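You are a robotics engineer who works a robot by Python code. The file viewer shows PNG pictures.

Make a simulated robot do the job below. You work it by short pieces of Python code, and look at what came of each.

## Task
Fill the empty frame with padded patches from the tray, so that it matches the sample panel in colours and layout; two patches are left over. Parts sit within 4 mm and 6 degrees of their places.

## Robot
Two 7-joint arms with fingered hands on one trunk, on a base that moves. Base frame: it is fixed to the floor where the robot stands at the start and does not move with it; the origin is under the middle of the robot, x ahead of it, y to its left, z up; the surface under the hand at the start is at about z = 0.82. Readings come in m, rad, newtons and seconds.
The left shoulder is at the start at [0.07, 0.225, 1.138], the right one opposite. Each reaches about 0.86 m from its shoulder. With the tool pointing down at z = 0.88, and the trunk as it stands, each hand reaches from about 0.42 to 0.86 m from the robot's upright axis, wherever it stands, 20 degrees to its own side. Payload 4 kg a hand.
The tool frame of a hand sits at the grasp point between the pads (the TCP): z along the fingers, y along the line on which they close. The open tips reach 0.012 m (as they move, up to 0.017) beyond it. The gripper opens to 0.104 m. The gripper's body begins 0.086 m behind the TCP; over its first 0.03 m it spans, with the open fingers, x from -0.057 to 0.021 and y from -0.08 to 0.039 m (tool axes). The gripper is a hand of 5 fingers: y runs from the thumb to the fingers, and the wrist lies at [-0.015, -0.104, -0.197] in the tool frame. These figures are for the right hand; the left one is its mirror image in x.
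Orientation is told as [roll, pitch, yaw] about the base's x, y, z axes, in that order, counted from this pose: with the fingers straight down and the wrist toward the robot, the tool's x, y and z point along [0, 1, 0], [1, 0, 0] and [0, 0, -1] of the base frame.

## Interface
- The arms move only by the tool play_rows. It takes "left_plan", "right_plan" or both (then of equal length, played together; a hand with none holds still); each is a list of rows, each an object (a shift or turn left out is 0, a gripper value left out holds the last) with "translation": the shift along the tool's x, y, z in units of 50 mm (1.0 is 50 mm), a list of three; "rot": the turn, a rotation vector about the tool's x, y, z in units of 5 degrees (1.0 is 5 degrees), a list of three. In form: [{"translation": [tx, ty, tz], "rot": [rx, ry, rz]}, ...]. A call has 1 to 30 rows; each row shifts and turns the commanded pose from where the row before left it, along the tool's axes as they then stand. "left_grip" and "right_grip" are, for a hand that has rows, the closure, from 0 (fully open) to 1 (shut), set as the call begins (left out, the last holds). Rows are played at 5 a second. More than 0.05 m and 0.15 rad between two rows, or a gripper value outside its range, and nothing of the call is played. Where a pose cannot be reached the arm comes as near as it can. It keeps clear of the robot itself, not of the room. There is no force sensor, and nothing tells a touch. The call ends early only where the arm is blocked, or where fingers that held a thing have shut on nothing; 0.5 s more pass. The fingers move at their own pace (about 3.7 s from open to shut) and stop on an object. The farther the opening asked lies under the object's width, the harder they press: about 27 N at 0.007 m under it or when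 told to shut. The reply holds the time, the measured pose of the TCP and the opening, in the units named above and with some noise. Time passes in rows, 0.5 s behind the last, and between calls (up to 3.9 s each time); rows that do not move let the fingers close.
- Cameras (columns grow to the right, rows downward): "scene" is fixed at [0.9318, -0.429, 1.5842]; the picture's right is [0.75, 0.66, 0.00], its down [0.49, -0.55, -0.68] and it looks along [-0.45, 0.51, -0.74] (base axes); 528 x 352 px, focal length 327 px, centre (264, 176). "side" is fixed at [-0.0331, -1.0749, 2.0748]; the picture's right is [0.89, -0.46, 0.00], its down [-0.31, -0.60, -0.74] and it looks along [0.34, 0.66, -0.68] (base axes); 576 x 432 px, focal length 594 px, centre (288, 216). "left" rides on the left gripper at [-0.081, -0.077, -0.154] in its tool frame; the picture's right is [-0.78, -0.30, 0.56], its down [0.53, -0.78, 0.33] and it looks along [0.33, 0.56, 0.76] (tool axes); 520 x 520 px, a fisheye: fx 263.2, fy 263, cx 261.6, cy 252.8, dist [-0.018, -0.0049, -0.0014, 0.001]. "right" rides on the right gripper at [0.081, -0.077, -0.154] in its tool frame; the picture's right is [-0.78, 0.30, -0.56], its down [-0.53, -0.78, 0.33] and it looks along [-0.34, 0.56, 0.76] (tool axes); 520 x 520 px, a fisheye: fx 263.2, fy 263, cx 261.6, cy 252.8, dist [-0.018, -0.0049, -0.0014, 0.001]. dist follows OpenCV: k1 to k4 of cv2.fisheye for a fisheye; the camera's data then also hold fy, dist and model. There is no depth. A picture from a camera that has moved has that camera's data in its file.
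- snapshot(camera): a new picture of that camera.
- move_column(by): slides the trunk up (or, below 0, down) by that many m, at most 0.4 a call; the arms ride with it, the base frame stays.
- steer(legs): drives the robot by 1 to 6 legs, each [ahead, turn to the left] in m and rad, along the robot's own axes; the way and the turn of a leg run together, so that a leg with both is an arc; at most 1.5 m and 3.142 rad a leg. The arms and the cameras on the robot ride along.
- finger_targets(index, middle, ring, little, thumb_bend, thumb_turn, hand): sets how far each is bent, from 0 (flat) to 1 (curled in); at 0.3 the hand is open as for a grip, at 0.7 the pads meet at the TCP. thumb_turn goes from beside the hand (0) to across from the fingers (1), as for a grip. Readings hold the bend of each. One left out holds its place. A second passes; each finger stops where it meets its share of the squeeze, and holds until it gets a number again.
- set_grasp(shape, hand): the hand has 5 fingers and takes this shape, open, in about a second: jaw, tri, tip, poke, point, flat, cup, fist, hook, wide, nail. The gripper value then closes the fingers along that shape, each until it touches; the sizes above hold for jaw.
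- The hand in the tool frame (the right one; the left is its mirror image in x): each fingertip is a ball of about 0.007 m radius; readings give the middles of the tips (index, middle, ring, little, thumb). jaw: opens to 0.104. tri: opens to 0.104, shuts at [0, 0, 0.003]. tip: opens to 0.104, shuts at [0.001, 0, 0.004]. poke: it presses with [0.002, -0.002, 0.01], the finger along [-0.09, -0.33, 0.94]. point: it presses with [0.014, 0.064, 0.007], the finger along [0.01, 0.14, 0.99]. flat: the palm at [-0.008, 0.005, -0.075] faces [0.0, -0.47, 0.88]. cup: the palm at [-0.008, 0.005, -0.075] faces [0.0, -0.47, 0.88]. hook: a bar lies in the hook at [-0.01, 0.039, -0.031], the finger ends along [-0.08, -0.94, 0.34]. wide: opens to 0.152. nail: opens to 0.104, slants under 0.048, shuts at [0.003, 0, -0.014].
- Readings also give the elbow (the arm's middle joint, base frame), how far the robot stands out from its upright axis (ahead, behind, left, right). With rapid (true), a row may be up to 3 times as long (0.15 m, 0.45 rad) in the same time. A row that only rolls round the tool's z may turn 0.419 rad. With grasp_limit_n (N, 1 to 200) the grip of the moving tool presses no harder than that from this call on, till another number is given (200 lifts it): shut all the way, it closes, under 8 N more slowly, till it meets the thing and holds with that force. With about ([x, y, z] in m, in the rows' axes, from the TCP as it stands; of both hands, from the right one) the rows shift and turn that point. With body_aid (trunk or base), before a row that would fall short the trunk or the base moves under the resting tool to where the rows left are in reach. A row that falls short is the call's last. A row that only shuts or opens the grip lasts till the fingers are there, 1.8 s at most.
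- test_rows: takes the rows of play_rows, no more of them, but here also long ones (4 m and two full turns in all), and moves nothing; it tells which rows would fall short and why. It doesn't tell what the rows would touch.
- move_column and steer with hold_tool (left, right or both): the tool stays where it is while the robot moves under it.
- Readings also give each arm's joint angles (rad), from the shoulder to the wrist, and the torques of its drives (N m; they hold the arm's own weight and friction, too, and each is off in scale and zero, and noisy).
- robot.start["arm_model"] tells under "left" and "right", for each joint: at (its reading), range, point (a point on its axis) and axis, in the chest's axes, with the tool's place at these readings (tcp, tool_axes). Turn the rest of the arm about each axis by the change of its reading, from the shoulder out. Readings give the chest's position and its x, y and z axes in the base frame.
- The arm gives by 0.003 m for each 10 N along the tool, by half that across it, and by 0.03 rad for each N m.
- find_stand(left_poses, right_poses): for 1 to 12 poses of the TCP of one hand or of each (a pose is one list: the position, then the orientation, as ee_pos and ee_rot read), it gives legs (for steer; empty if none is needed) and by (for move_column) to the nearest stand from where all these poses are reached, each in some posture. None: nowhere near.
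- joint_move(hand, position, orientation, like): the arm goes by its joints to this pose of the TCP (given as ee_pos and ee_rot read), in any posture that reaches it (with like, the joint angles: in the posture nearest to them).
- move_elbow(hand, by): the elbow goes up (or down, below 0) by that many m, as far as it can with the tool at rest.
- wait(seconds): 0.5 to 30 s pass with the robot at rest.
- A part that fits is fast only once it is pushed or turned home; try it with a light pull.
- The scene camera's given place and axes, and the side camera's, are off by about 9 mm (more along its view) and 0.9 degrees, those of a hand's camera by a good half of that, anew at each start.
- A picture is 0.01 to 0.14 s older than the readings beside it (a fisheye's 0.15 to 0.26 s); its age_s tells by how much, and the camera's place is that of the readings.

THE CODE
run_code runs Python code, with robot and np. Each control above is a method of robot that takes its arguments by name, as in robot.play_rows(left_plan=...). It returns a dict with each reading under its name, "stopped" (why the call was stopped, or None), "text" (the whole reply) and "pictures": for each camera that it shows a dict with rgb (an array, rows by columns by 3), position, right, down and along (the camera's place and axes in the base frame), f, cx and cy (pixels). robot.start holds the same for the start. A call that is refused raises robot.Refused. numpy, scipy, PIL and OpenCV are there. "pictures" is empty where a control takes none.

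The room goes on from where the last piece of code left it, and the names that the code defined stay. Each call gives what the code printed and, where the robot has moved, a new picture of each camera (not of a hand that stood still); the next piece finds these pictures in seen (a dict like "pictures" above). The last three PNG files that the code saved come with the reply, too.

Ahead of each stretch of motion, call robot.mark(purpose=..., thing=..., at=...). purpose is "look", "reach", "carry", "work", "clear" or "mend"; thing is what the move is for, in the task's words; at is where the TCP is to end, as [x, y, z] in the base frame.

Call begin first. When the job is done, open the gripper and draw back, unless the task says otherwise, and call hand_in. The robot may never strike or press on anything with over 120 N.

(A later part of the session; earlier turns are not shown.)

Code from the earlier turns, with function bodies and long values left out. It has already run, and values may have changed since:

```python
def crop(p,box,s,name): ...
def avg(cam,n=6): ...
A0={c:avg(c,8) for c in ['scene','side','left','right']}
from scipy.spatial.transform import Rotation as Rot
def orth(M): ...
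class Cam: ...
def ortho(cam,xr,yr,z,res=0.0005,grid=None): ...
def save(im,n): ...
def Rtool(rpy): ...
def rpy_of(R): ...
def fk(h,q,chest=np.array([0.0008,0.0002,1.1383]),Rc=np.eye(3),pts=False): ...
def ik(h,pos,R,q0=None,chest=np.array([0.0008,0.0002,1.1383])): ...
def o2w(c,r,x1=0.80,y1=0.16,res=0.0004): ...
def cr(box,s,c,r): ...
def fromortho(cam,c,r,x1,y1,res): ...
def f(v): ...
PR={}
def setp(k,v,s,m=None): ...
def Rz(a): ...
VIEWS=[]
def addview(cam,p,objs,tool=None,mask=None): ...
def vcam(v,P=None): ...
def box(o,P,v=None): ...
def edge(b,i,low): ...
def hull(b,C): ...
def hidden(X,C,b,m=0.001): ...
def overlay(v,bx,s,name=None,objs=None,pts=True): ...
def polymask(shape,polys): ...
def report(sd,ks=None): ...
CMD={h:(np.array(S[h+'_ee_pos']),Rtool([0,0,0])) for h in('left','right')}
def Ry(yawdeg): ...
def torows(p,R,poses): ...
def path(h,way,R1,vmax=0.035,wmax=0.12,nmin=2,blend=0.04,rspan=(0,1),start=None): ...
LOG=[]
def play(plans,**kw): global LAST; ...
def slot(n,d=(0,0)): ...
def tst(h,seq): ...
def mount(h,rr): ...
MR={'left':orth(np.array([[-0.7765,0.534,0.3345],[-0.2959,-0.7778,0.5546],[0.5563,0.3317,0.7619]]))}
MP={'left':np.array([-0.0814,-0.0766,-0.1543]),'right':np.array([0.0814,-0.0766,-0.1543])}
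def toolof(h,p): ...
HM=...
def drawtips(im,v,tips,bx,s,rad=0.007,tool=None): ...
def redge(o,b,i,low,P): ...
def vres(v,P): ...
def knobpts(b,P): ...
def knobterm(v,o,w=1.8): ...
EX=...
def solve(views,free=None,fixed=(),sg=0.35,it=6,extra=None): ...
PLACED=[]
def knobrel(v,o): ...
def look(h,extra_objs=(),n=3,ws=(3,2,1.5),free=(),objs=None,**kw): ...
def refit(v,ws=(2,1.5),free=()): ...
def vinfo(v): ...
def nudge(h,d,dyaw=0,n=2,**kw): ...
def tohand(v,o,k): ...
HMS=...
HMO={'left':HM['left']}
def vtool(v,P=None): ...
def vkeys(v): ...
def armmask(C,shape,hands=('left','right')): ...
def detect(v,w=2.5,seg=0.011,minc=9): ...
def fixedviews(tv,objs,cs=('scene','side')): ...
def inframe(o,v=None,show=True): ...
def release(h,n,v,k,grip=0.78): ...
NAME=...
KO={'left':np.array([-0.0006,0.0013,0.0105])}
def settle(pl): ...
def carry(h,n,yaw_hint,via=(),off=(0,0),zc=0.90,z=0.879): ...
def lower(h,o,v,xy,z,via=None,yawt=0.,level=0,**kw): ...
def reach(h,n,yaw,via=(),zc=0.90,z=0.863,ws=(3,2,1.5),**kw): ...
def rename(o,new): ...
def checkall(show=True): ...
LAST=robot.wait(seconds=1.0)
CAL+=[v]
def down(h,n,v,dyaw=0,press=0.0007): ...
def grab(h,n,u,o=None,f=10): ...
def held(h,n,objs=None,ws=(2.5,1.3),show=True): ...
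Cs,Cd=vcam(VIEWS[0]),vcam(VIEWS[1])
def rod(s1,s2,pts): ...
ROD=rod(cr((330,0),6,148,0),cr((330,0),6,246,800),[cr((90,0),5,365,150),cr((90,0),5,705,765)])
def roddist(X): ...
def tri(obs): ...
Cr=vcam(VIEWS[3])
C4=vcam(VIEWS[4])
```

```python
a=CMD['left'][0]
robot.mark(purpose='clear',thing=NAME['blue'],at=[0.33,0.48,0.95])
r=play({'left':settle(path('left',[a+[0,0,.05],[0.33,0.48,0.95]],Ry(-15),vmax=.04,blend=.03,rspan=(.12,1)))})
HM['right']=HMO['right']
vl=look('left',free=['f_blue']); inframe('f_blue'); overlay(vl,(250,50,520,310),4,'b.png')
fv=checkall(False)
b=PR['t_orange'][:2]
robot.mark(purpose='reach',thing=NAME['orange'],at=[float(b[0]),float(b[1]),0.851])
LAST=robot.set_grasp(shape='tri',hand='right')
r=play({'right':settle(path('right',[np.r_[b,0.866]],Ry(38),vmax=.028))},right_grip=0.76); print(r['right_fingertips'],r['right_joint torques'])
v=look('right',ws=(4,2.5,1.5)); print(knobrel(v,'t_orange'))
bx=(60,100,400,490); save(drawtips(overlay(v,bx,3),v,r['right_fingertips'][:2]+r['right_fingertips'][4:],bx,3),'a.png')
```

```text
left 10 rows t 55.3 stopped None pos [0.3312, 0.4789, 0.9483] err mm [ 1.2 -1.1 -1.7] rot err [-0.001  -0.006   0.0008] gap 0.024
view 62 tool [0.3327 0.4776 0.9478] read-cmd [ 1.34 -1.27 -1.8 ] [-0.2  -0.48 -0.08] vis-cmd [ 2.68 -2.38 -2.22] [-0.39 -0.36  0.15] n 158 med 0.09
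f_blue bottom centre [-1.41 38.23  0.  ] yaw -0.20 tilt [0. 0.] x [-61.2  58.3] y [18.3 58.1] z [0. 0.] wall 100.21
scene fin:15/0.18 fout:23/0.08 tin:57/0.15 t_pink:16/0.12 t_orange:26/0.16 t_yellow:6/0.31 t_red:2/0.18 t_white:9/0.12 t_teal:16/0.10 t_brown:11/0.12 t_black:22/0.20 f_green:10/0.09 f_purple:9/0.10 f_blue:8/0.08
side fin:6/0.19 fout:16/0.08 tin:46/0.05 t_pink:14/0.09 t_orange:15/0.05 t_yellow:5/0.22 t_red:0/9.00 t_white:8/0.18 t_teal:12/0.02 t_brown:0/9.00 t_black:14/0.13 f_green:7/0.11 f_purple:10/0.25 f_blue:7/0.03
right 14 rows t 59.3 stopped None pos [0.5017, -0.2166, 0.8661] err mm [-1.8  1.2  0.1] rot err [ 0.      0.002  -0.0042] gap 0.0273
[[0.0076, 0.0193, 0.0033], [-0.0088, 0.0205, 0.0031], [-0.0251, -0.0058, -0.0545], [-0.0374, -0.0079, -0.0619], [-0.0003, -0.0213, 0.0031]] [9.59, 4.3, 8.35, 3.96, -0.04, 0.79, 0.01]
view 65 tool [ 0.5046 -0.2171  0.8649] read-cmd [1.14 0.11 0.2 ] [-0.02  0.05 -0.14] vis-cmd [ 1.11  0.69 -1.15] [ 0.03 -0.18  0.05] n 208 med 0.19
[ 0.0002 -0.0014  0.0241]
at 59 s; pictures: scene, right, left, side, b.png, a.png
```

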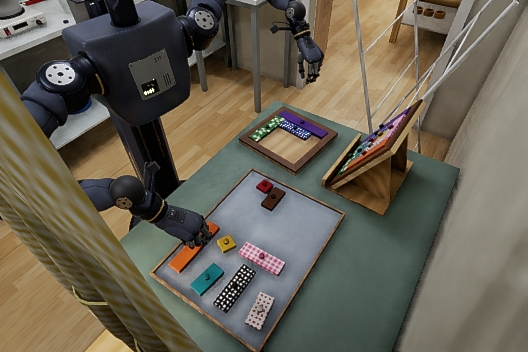

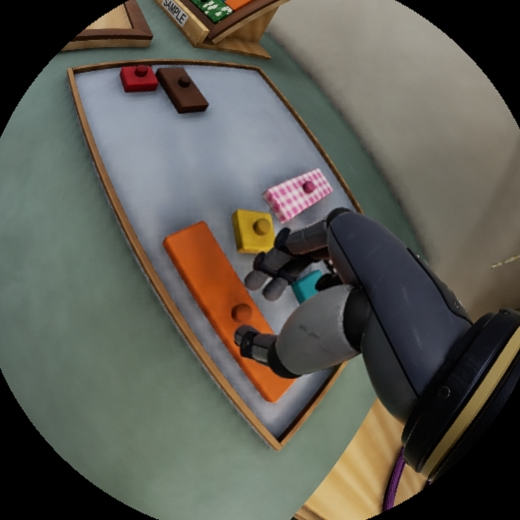

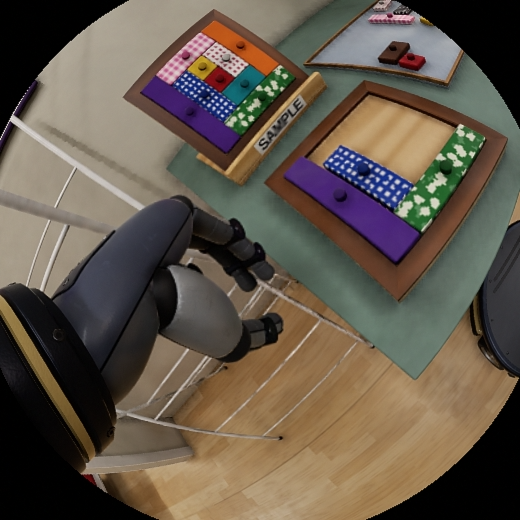

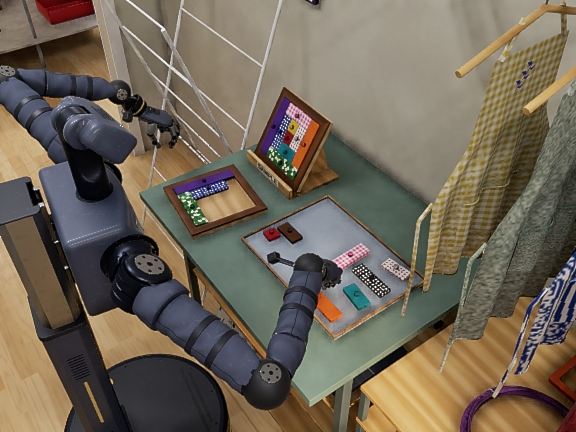

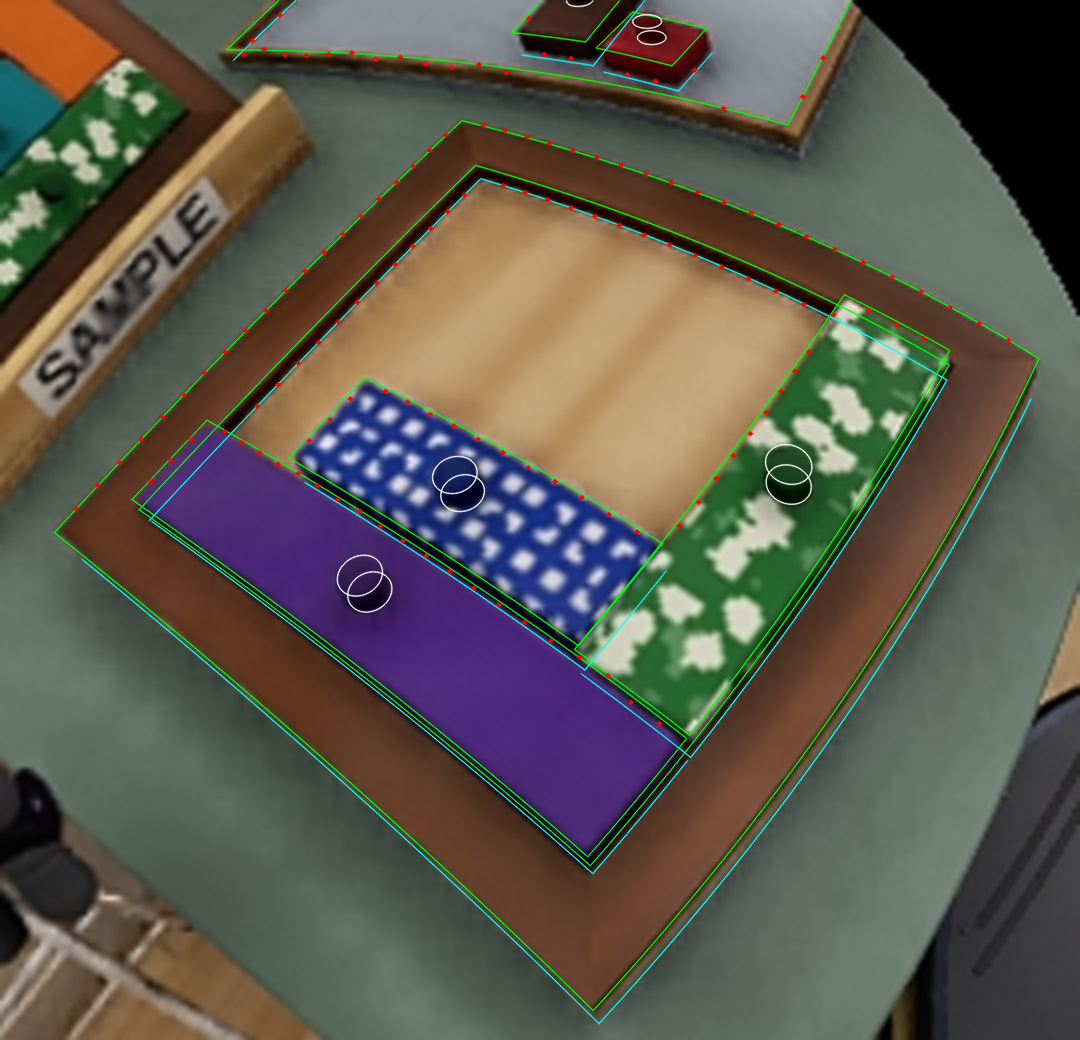

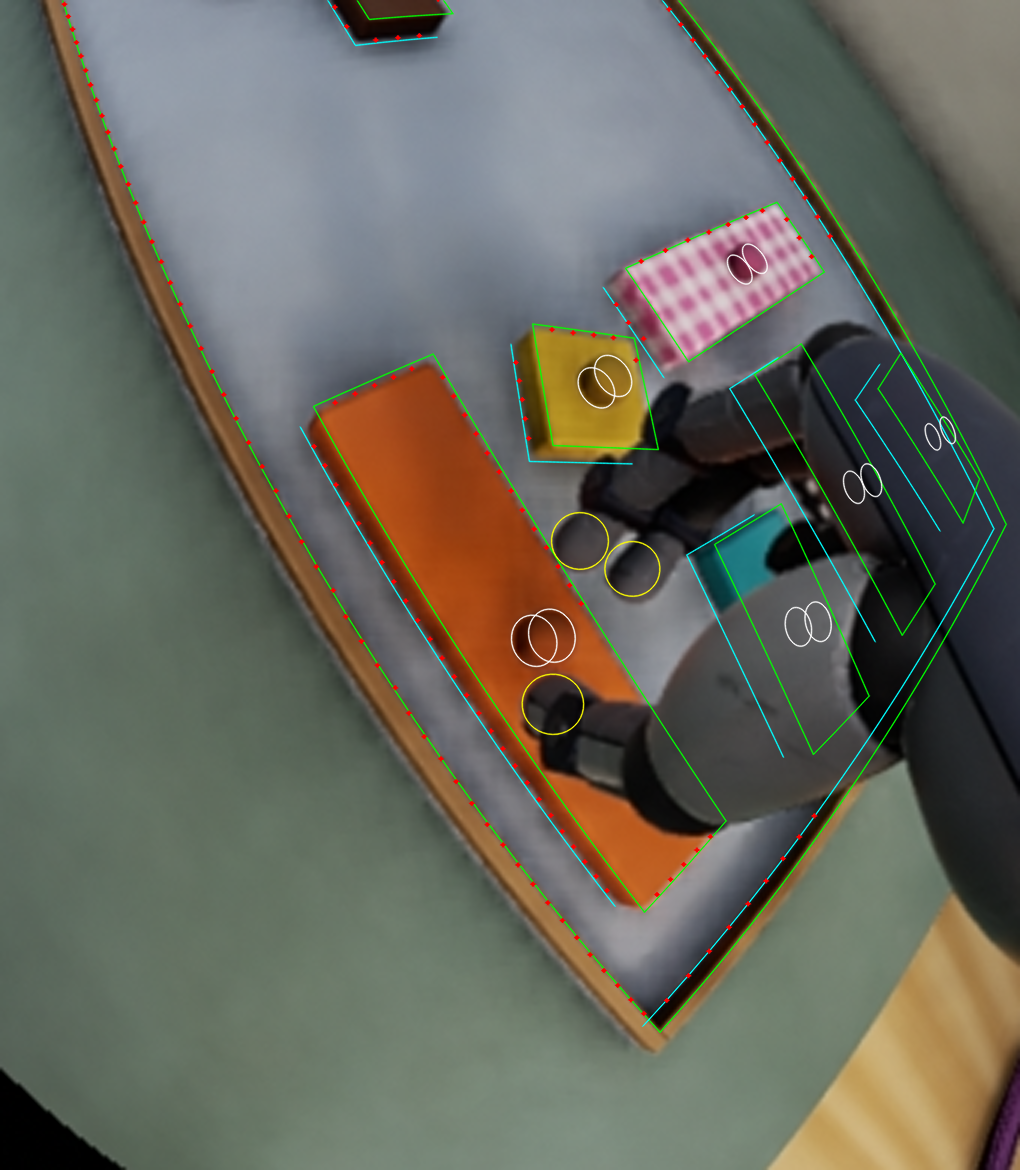

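```python
bx=(220,200,350,420); save(np.hstack([overlay(VIEWS[58],bx,5,objs=[],pts=False),overlay(VIEWS[61],bx,5,objs=[],pts=False)]),'a.png')
vl2=look('left'); CAL+=[vl2,v]; vr=v
sd=solve(CAL,it=4,extra=EX); report(sd,['geo','frame','cam_left','cam_right']); [inframe(o) for o in PLACED]; vinfo(v); print(knobrel(v,'t_orange'),knobrel(VIEWS[7],'t_green'),knobrel(VIEWS[61],'f_blue'))
bx=(205,240,315,370); im1=drawtips(overlay(v,bx,7),v,LAST['right_fingertips'],bx,7)
bx=(205,230,315,360); im2=drawtips(overlay(VIEWS[7],bx,7),VIEWS[7],VIEWS[7]['read']['left_fingertips'],bx,7); save(np.hstack([im1,im2]),'b.png')
crop(vl2['p'],(270,110,500,280),6,'c.png')
```

```text
view 66 tool [0.3316 0.4784 0.9486] read-cmd [ 0.65 -2.22 -0.91] [-0.21 -0.31  0.03] vis-cmd [ 1.56 -1.64 -1.37] [-0.28 -0.39 -0.2 ] n 158 med 0.07
geo [ 40.01   0.63  13.78 827.2    2.81] +- [0.05 0.06 0.13 0.45 0.13]
frame [412.77 283.9   18.12 844.57 200.26 250.98   7.18  12.  ] +- [0.4  0.4  1.09 0.44 0.23 0.29 0.12 6.  ]
cam_left [-1.83  3.9   4.71  5.36  8.64  1.61] +- [0.38 0.41 0.4  1.03 0.94 1.16]
cam_right [ 1.71 -2.74  5.15  2.99 11.64 -4.96] +- [0.8  0.76 0.77 2.1  2.07 2.09]
f_green bottom centre [-80.43 -20.13   0.  ] yaw 0.04 tilt [0. 0.] x [-100.2  -60.7] y [-99.8  59.6] z [0. 0.] wall 100.13
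f_purple bottom centre [-0.32 80.24  0.  ] yaw -0.07 tilt [0. 0.] x [-100.    99.4] y [ 60.4 100. ] z [0. 0.] wall 100.13
f_blue bottom centre [-1.47 38.15  0.  ] yaw -0.12 tilt [0. 0.] x [-61.2  58.3] y [18.3 58. ] z [0. 0.] wall 100.13
view 65 tool [ 0.5048 -0.2174  0.8657] read-cmd [1.14 0.11 0.2 ] [-0.02  0.05 -0.14] vis-cmd [ 1.31  0.44 -0.29] [-0.01 -0.07 -0.03] n 208 med 0.15
[ 0.0002 -0.0009  0.0247] [-0.0001  0.0024  0.0109] [0.0008 0.001  0.0119]
at 59 s; pictures: a.png, b.png, c.png
```

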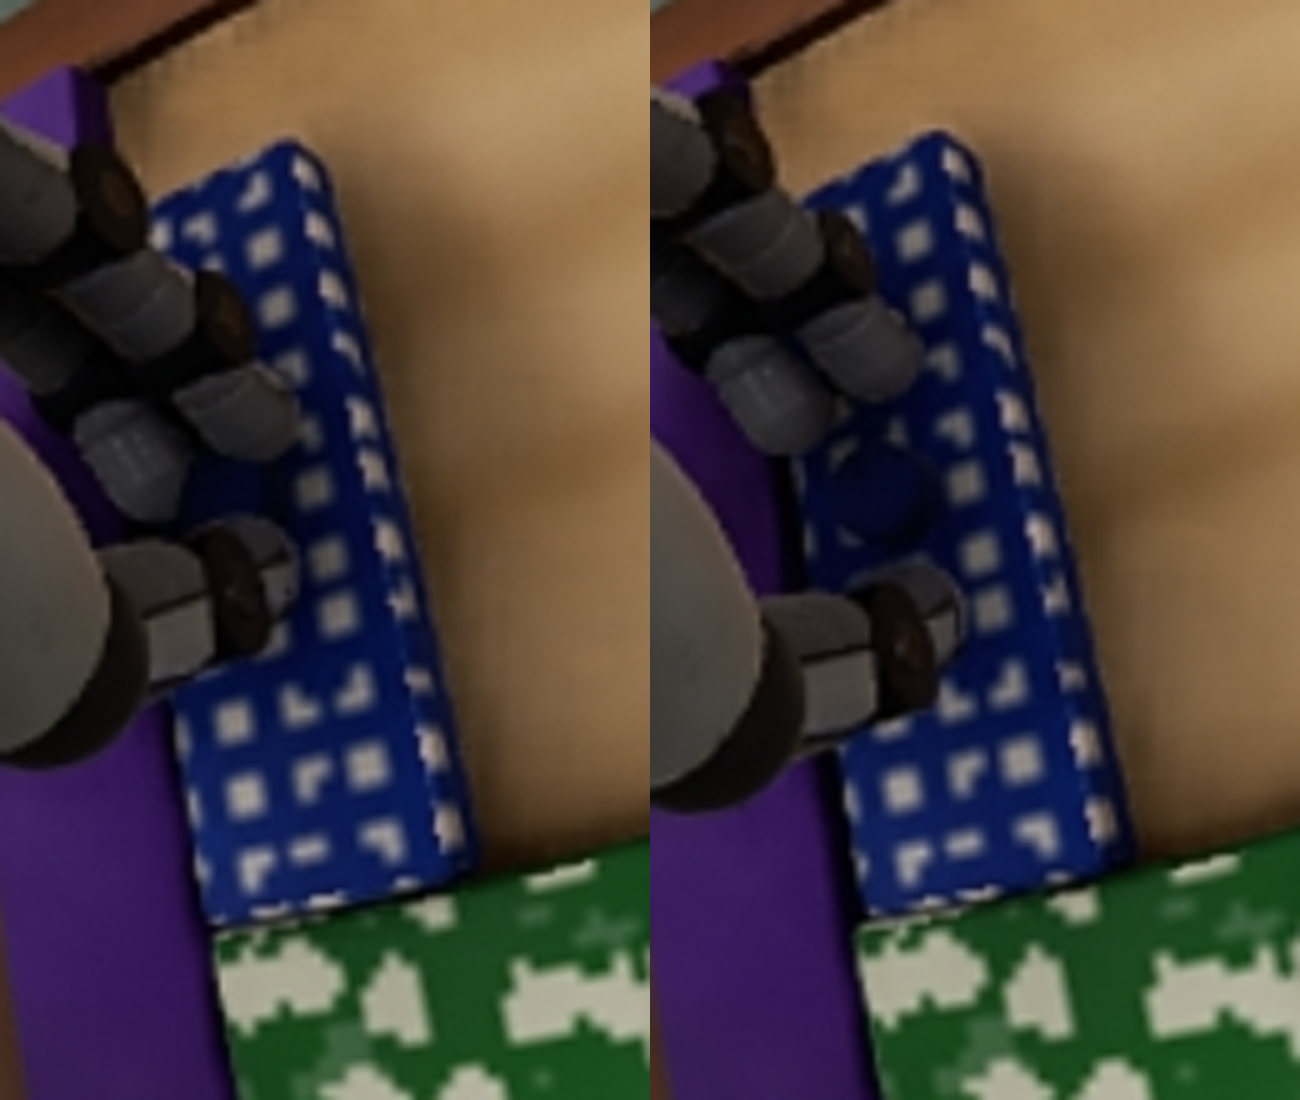

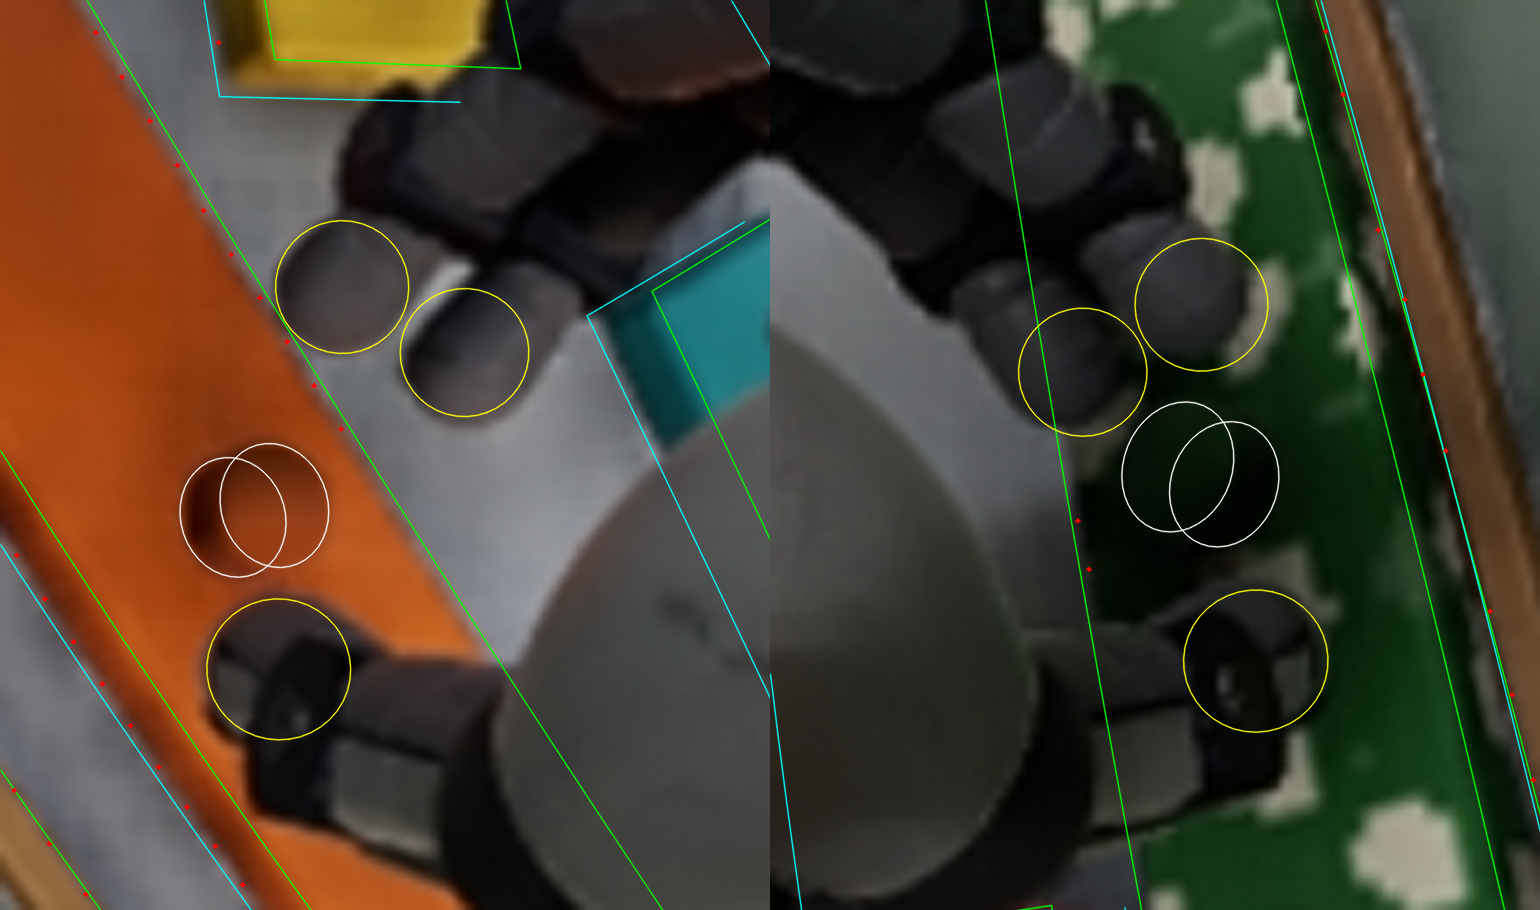

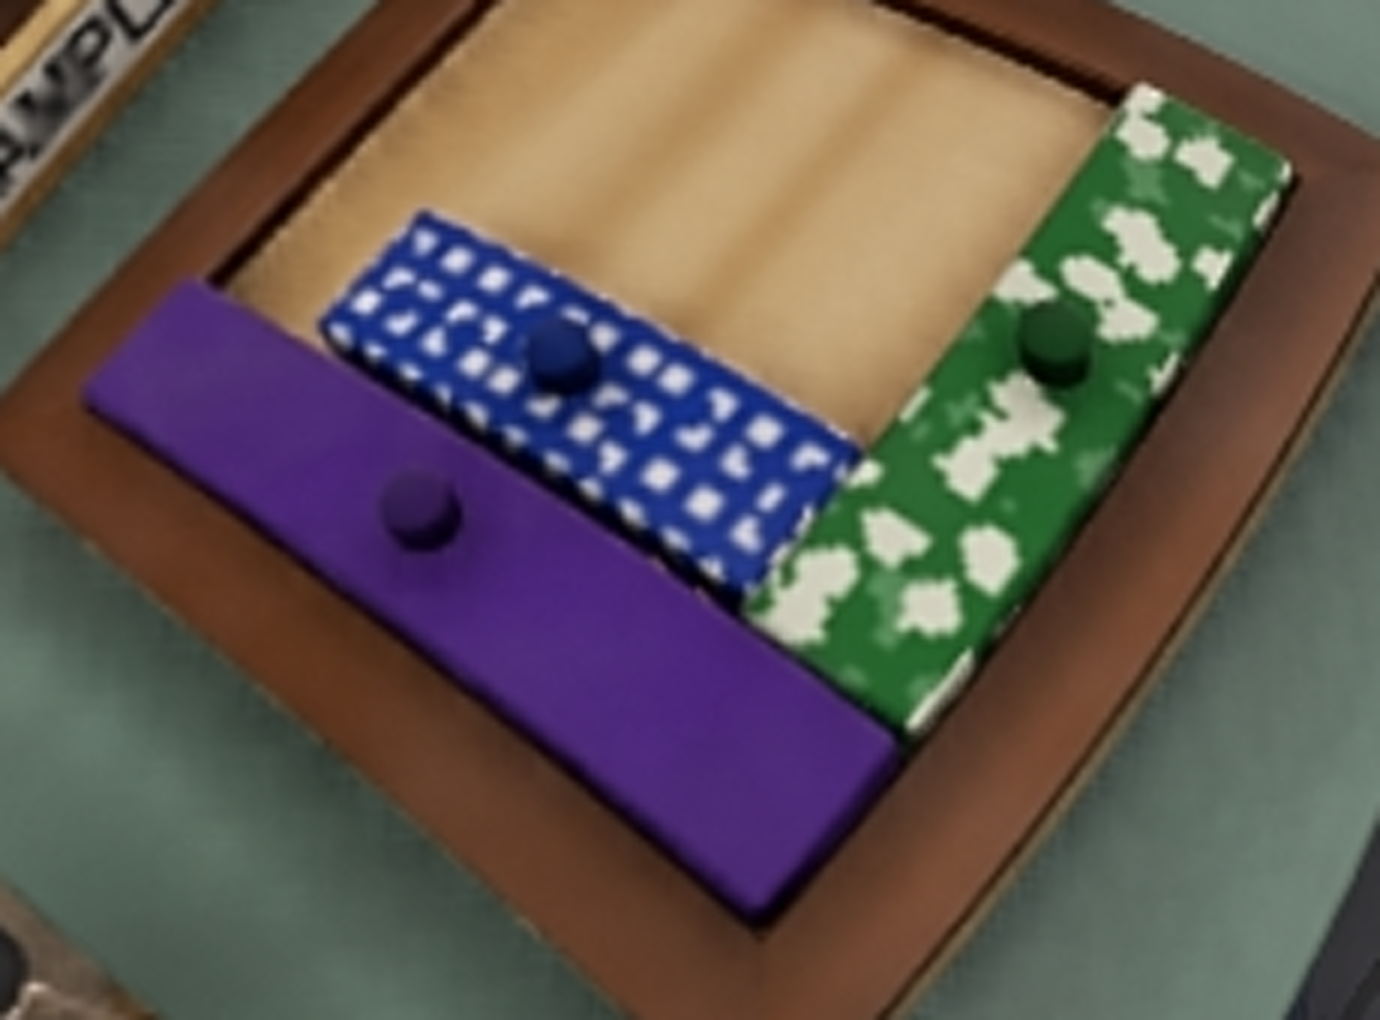

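```python
HMO['right']=polymask((520,520),[[(520,300),(475,315),(420,245),(365,207),(335,202),(322,218),(290,224),(278,222),(268,245),(250,248),(240,278),(246,295),(262,297),(270,306),(283,300),(270,328),(245,318),(228,330),(235,362),(262,368),(285,385),(330,374),(358,360),(395,425),(400,460),(430,495),(520,400)]])
HMS['right']=polymask((520,520),[[(520,300),(475,315),(420,245),(365,207),(335,202),(322,220),(290,232),(274,232),(264,255),(246,260),(236,290),(240,305),(236,312),(233,325),(243,350),(264,356),(288,373),(330,368),(358,360),(395,425),(400,460),(430,495),(520,400)]])
HM['right']=HMO['right']; KO['right']=np.array([0.0005,0.0006,0.0106])
u=down('right','orange',vr,press=0.001)
bx=(205,240,315,370); save(drawtips(overlay(u,bx,7),u,LAST['right_fingertips'],bx,7),'a.png')
```

```text
right 5 rows t 60.5 stopped None pos [0.5024, -0.22, 0.8519] err mm [-0.1 -1.   1. ] rot err [ 0.      0.002  -0.0042] gap 0.0273
[9.56, 4.58, 8.39, 3.48, 0.08, 0.8, -0.08] [[0.0076, 0.0193, 0.0033], [-0.0088, 0.0205, 0.0031], [-0.0251, -0.0058, -0.0545], [-0.0374, -0.0079, -0.0619], [-0.0003, -0.0213, 0.0031]]
view 67 tool [ 0.5037 -0.2193  0.8511] read-cmd [ 2.17 -0.64 -0.48] [-0.06 -0.04 -0.13] vis-cmd [ 1.2  -0.37  0.25] [ 0.03 -0.06 -0.1 ] n 206 med 0.14
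knob [0.0011 0.0012 0.0101]
at 61 s; pictures: scene, right, side, a.png
```

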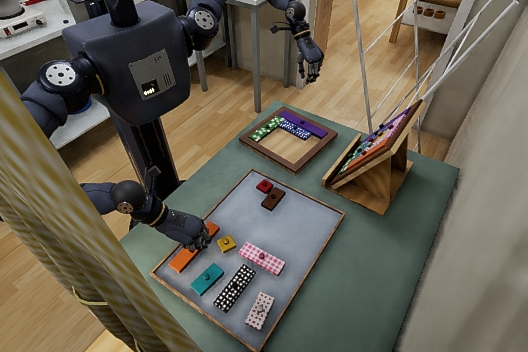

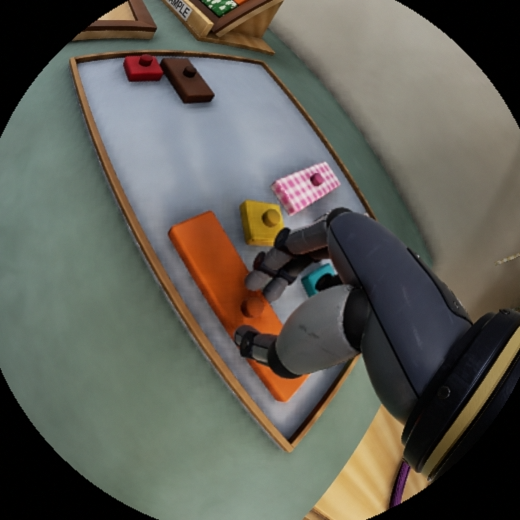

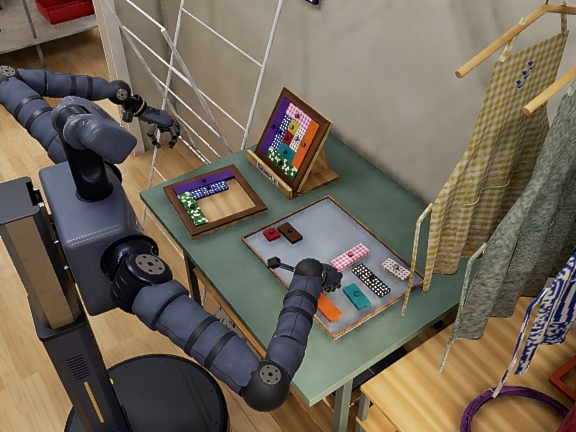

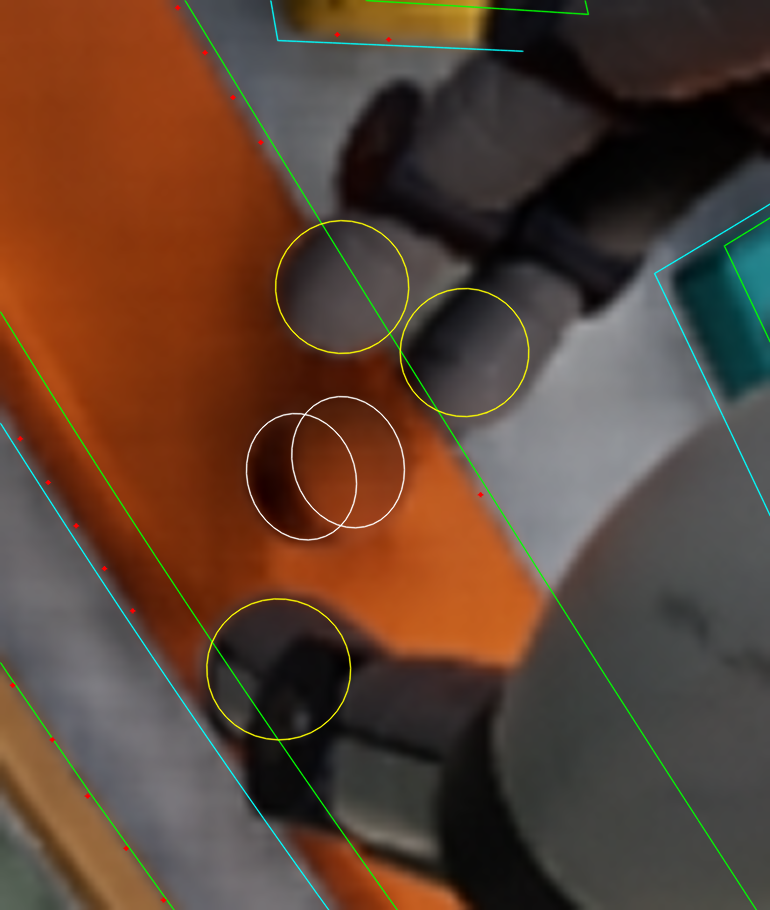

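```python
r=nudge('right',CMD['right'][1]@np.array([0.0005,0.0003,0.0010]),n=1); print(r['right_joint torques'])
v=grab('right','orange',u); CAL+=[v]
bx=(140,190,330,420); save(drawtips(overlay(v,bx,5),v,LAST['right_fingertips'],bx,5),'a.png')
```

```text
right 1 rows t 61.2 stopped None pos [0.5024, -0.2172, 0.8515] err mm [0.  1.2 1.6] rot err [ 0.      0.     -0.0042] gap 0.0273
[8.89, 5.47, 7.8, 3.71, 0.12, 0.66, -0.04]
right 1 rows t 61.9 stopped None pos [0.5022, -0.2172, 0.8512] err mm [-0.2  1.2  1.3] rot err [ 0.      0.     -0.0042] gap 0.019
[[0.0081, 0.0138, 0.0028], [-0.009, 0.0136, 0.0015], [-0.0255, -0.0067, -0.061], [-0.037, -0.0084, -0.0656], [0.0011, -0.0085, 0.0013]] [9.43, 5.63, 8.17, 3.67, 0.05, 0.56, -0.08]
view 68 tool [ 0.5041 -0.2182  0.8496] read-cmd [0.62 1.4  0.96] [ 0.01 -0.03 -0.07] vis-cmd [ 1.7   0.16 -0.29] [ 0.1  -0.09 -0.1 ] n 169 med 0.17
view 68 tool [ 0.5041 -0.2182  0.8496] read-cmd [0.62 1.4  0.96] [ 0.01 -0.03 -0.07] vis-cmd [ 1.7   0.15 -0.29] [ 0.1  -0.09 -0.1 ] n 213 med 0.14
h_orange_0 [   2.49   -0.04   -8.81    4.76   -2.28 1063.01] +- [0.13 0.15 0.15 4.32 4.17 2.39]
at 62 s; pictures: scene, right, side, a.png
```

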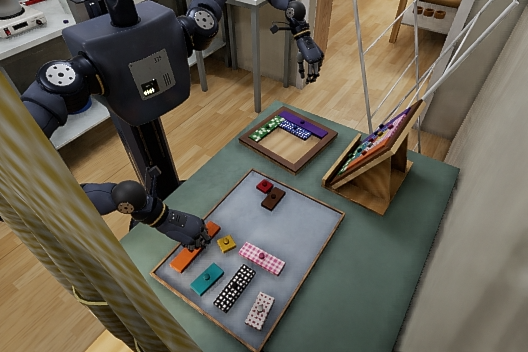

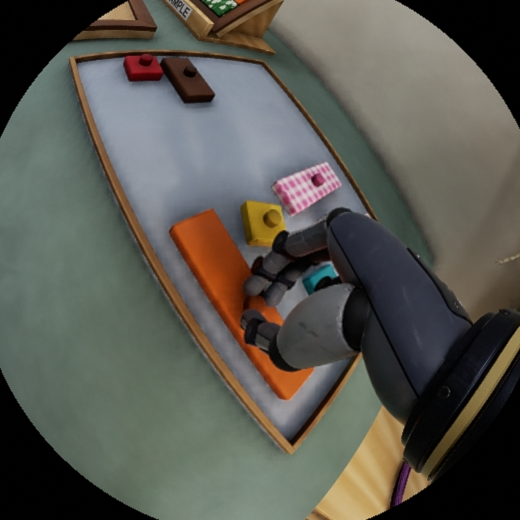

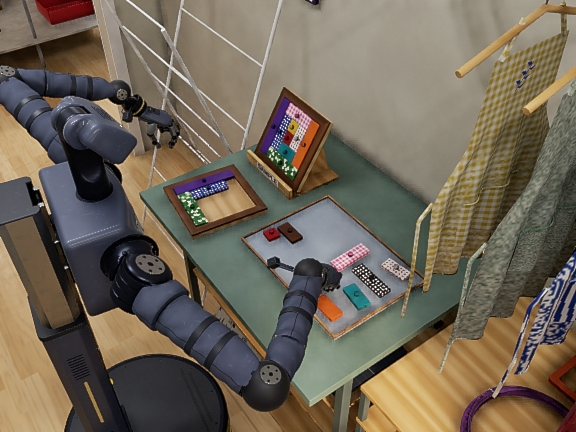

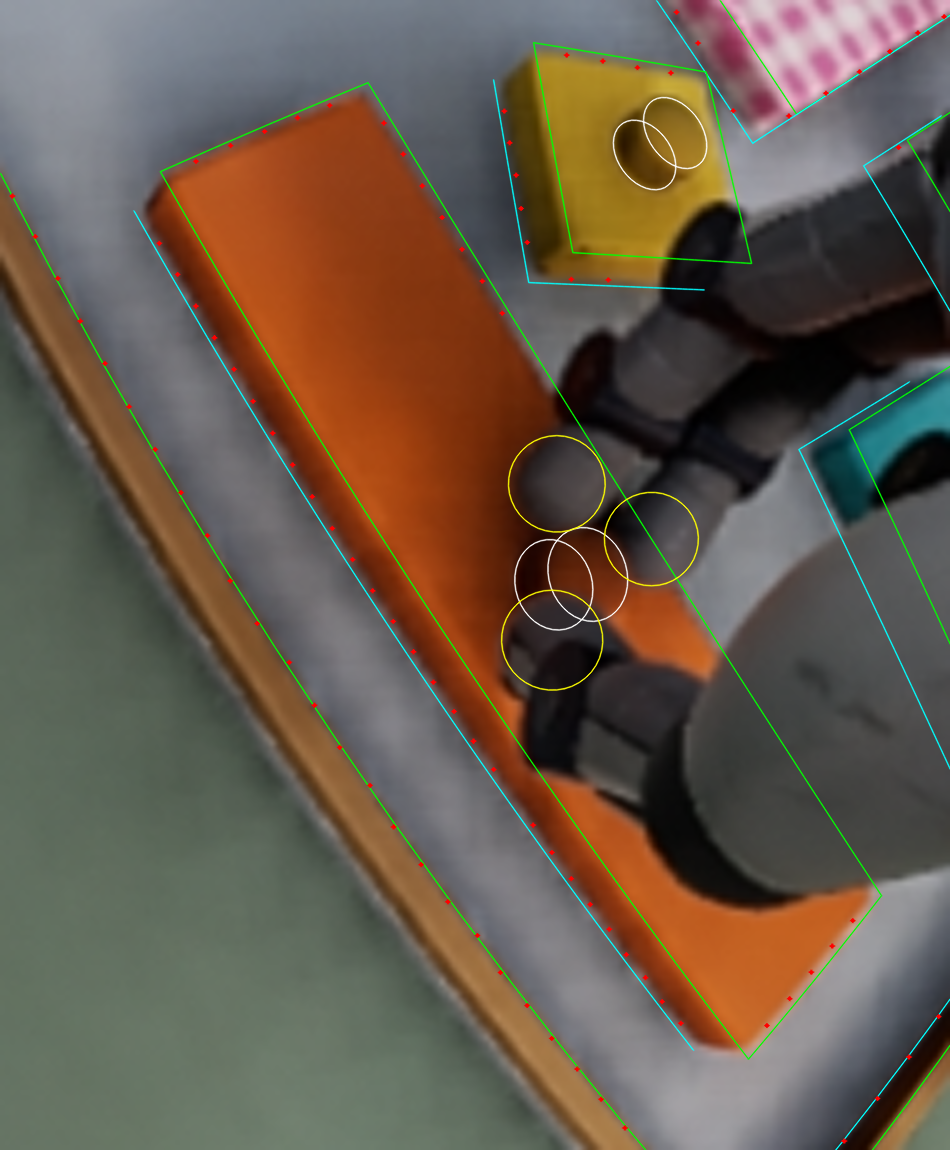

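```python
CAL.remove(v) if False else CAL.pop()
r=play({'right':[CMD['right']]*2}); print(r['right_fingertips'],r['right_joint torques'],r['right_bend'])
k='h_orange_0'; v=look('right'); PR[k][2]=PR['geo'][2]+PR['geo'][3]-vtool(v)[0][2]; setp(k,PR[k],[.002,.002,.0002,.005,.005,.1]); v['objs'].append(k); refit(v,(4,2.5,1.5),[k]); report(v['sd'],[k])
bx=(140,190,330,420); save(drawtips(overlay(v,bx,4),v,LAST['right_fingertips'],bx,4),'a.png')
```

```text
right 2 rows t 62.8 stopped None pos [0.5023, -0.2171, 0.8519] err mm [-0.1  1.3  2. ] rot err [ 0.      0.     -0.0042] gap 0.0132
[[0.0088, 0.0119, 0.0037], [-0.0094, 0.012, 0.0034], [-0.025, -0.0047, -0.0647], [-0.0369, -0.0045, -0.0695], [0.0011, -0.0085, 0.0013]] [8.95, 5.19, 7.38, 3.29, 0.07, 0.41, -0.06] [0.66, 0.67, 1.0, 1.0, 0.65, 1.0]
view 69 tool [ 0.5042 -0.2181  0.8504] read-cmd [1.07 1.07 1.26] [-0.03 -0.12 -0.13] vis-cmd [1.79 0.31 0.56] [ 0.08 -0.14 -0.09] n 169 med 0.15
view 69 tool [ 0.5042 -0.2181  0.8504] read-cmd [1.07 1.07 1.26] [-0.03 -0.12 -0.13] vis-cmd [1.79 0.31 0.56] [ 0.08 -0.14 -0.09] n 214 med 0.12
h_orange_0 [   2.18   -0.2    -9.63    7.75   -3.82 1064.33] +- [0.13 0.14 0.15 4.3  4.17 2.35]
at 63 s; pictures: scene, right, side, a.png
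```

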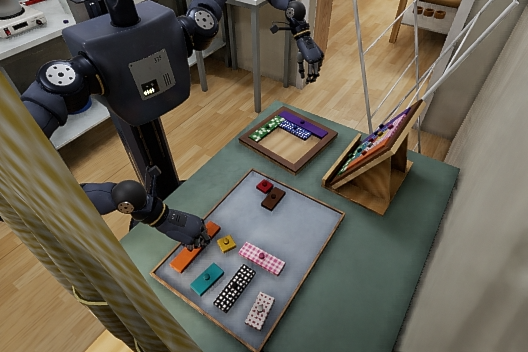

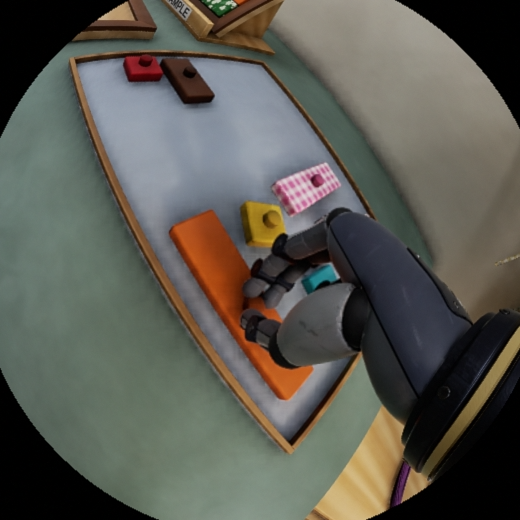

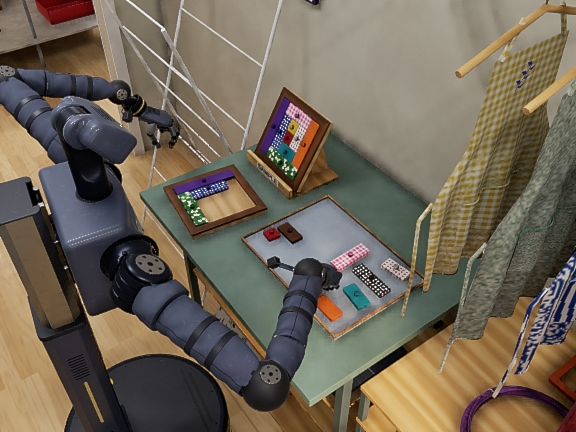

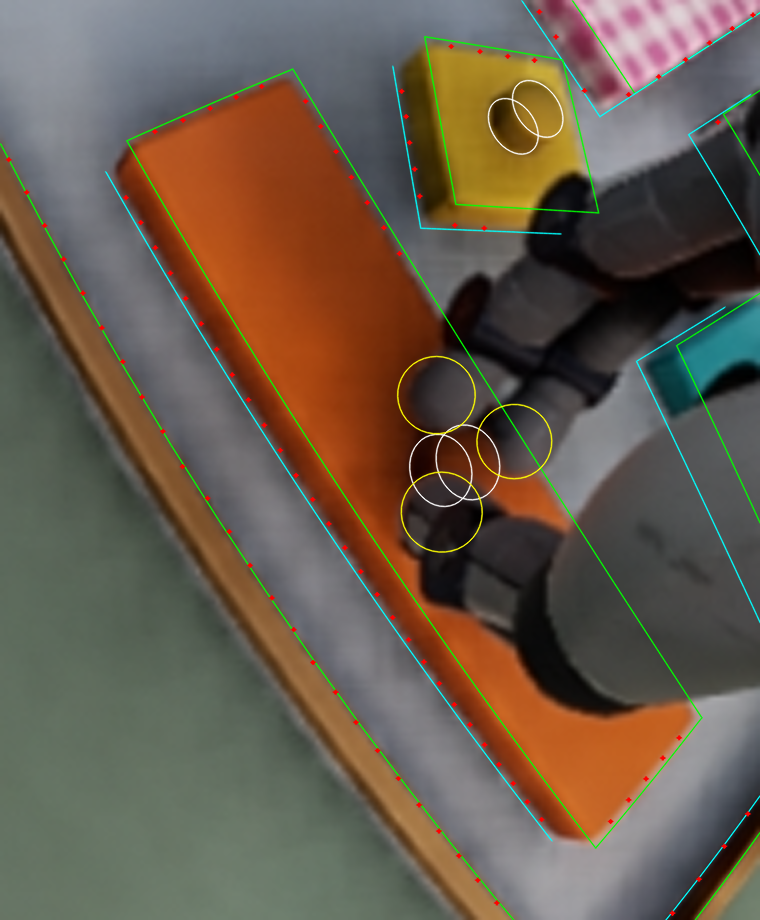

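```python
CAL+=[v]
def fixedviews(tv,objs,cs=('scene','side','left')):
    out=[]
    for c in cs:
        p=avg(c,2 if c!='left' else 3); v=addview(c,p,objs)
        if tv is not None: v['tv']=tv
        if c=='left':
            k='v%d'%v['id']; A=v['C'].adj(PR['cam_left']); Bc=vcam(vl2); x=np.r_[A.R.T@(Bc.pos-A.pos),Rot.from_matrix(A.R.T@Bc.R).as_rotvec()]; setp(k,x,[.0005]*3+[.0015]*3)
            v['mask']=armmask(vcam(v),p['rgb'].shape,('right',))|HMO['left']
            v['objs']=[o for o in objs if o[0]!='h']; detect(v,1.5); solve([v],free=[k],it=3); v['objs']=list(objs)
        else: v['mask']=armmask(vcam(v),p['rgb'].shape)
        detect(v,1.2 if c!='left' else 1.6); out.append(v)
    return out
def held(h,n,objs=None,ws=(2.5,1.3),show=True):
    i=max(int(k.split('_')[2]) for k in PR if k.startswith('h_'+n+'_')); k='h_%s_%d'%(n,i+1); old=PR['h_%s_%d'%(n,i)]
    setp(k,old,[.001,.001,.0004,.02,.02,.05],np.r_[old[:2],PR['h_%s_0'%n][2],0,0,old[5]])
    v=look(h,[k],free=[k],objs=objs,ws=ws); inframe(k,v); fv=fixedviews(v,['fin','fout',k]+PLACED); v['fv']=fv
    sd=solve([v]+fv,free=['v%d'%v['id'],k],it=4); report(sd,[k]); inframe(k,v)
    if show: showheld(v)
    return v,k
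def showheld(v):
    bx=(120,150,390,490); save(np.hstack([overlay(v,bx,3),overlay(v,bx,3,objs=[],pts=False)]),'a.png')
    bx=(290,60,490,240); w=v['fv'][-1]; save(np.hstack([overlay(w,bx,4),overlay(w,bx,4,objs=[],pts=False)]),'b.png')
v,k=carry('right','orange',120,off=(0.5,2.5))
```

```text
yaw 120.05650763650539
right 25 rows t 67.9 stopped None pos [0.4341, 0.2058, 0.8788] err mm [-1.5  1.  -0.2] rot err [-0.005   0.     -0.0024] gap 0.0122
[[0.0085, 0.0127, 0.0035], [-0.0086, 0.0113, 0.0021], [-0.0254, -0.0049, -0.0661], [-0.0369, -0.0045, -0.0695], [0.0025, -0.0086, 0.002]] [13.69, -2.43, 8.59, 3.6, 0.44, 0.53, -0.01]
view 70 tool [0.4346 0.208  0.8807] read-cmd [ 0.29  2.3  -0.37] [ 0.18 -0.19 -0.1 ] vis-cmd [-1.04  3.26  1.68] [-0.02 -0.09 -0.28] n 198 med 0.12
h_orange_1 bottom centre [ 18.94 -74.64  19.97] yaw -3.83 tilt [ 1.4 -1.3] x [-61.9  99.8] y [-99.6 -49.7] z [17.4 22.5] wall 100.13
h_orange_1 [  2.14   0.46 -10.21   1.63 -33.78 998.  ] +- [0.1  0.12 0.12 5.28 7.7  1.89]
h_orange_1 bottom centre [ 18.79 -74.18  19.19] yaw -4.07 tilt [ 0.9 -1.6] x [-62.1  99.7] y [-99.5 -48.9] z [17.2 21.2] wall 100.13
at 68 s; pictures: scene, right, side, a.png, b.png
```

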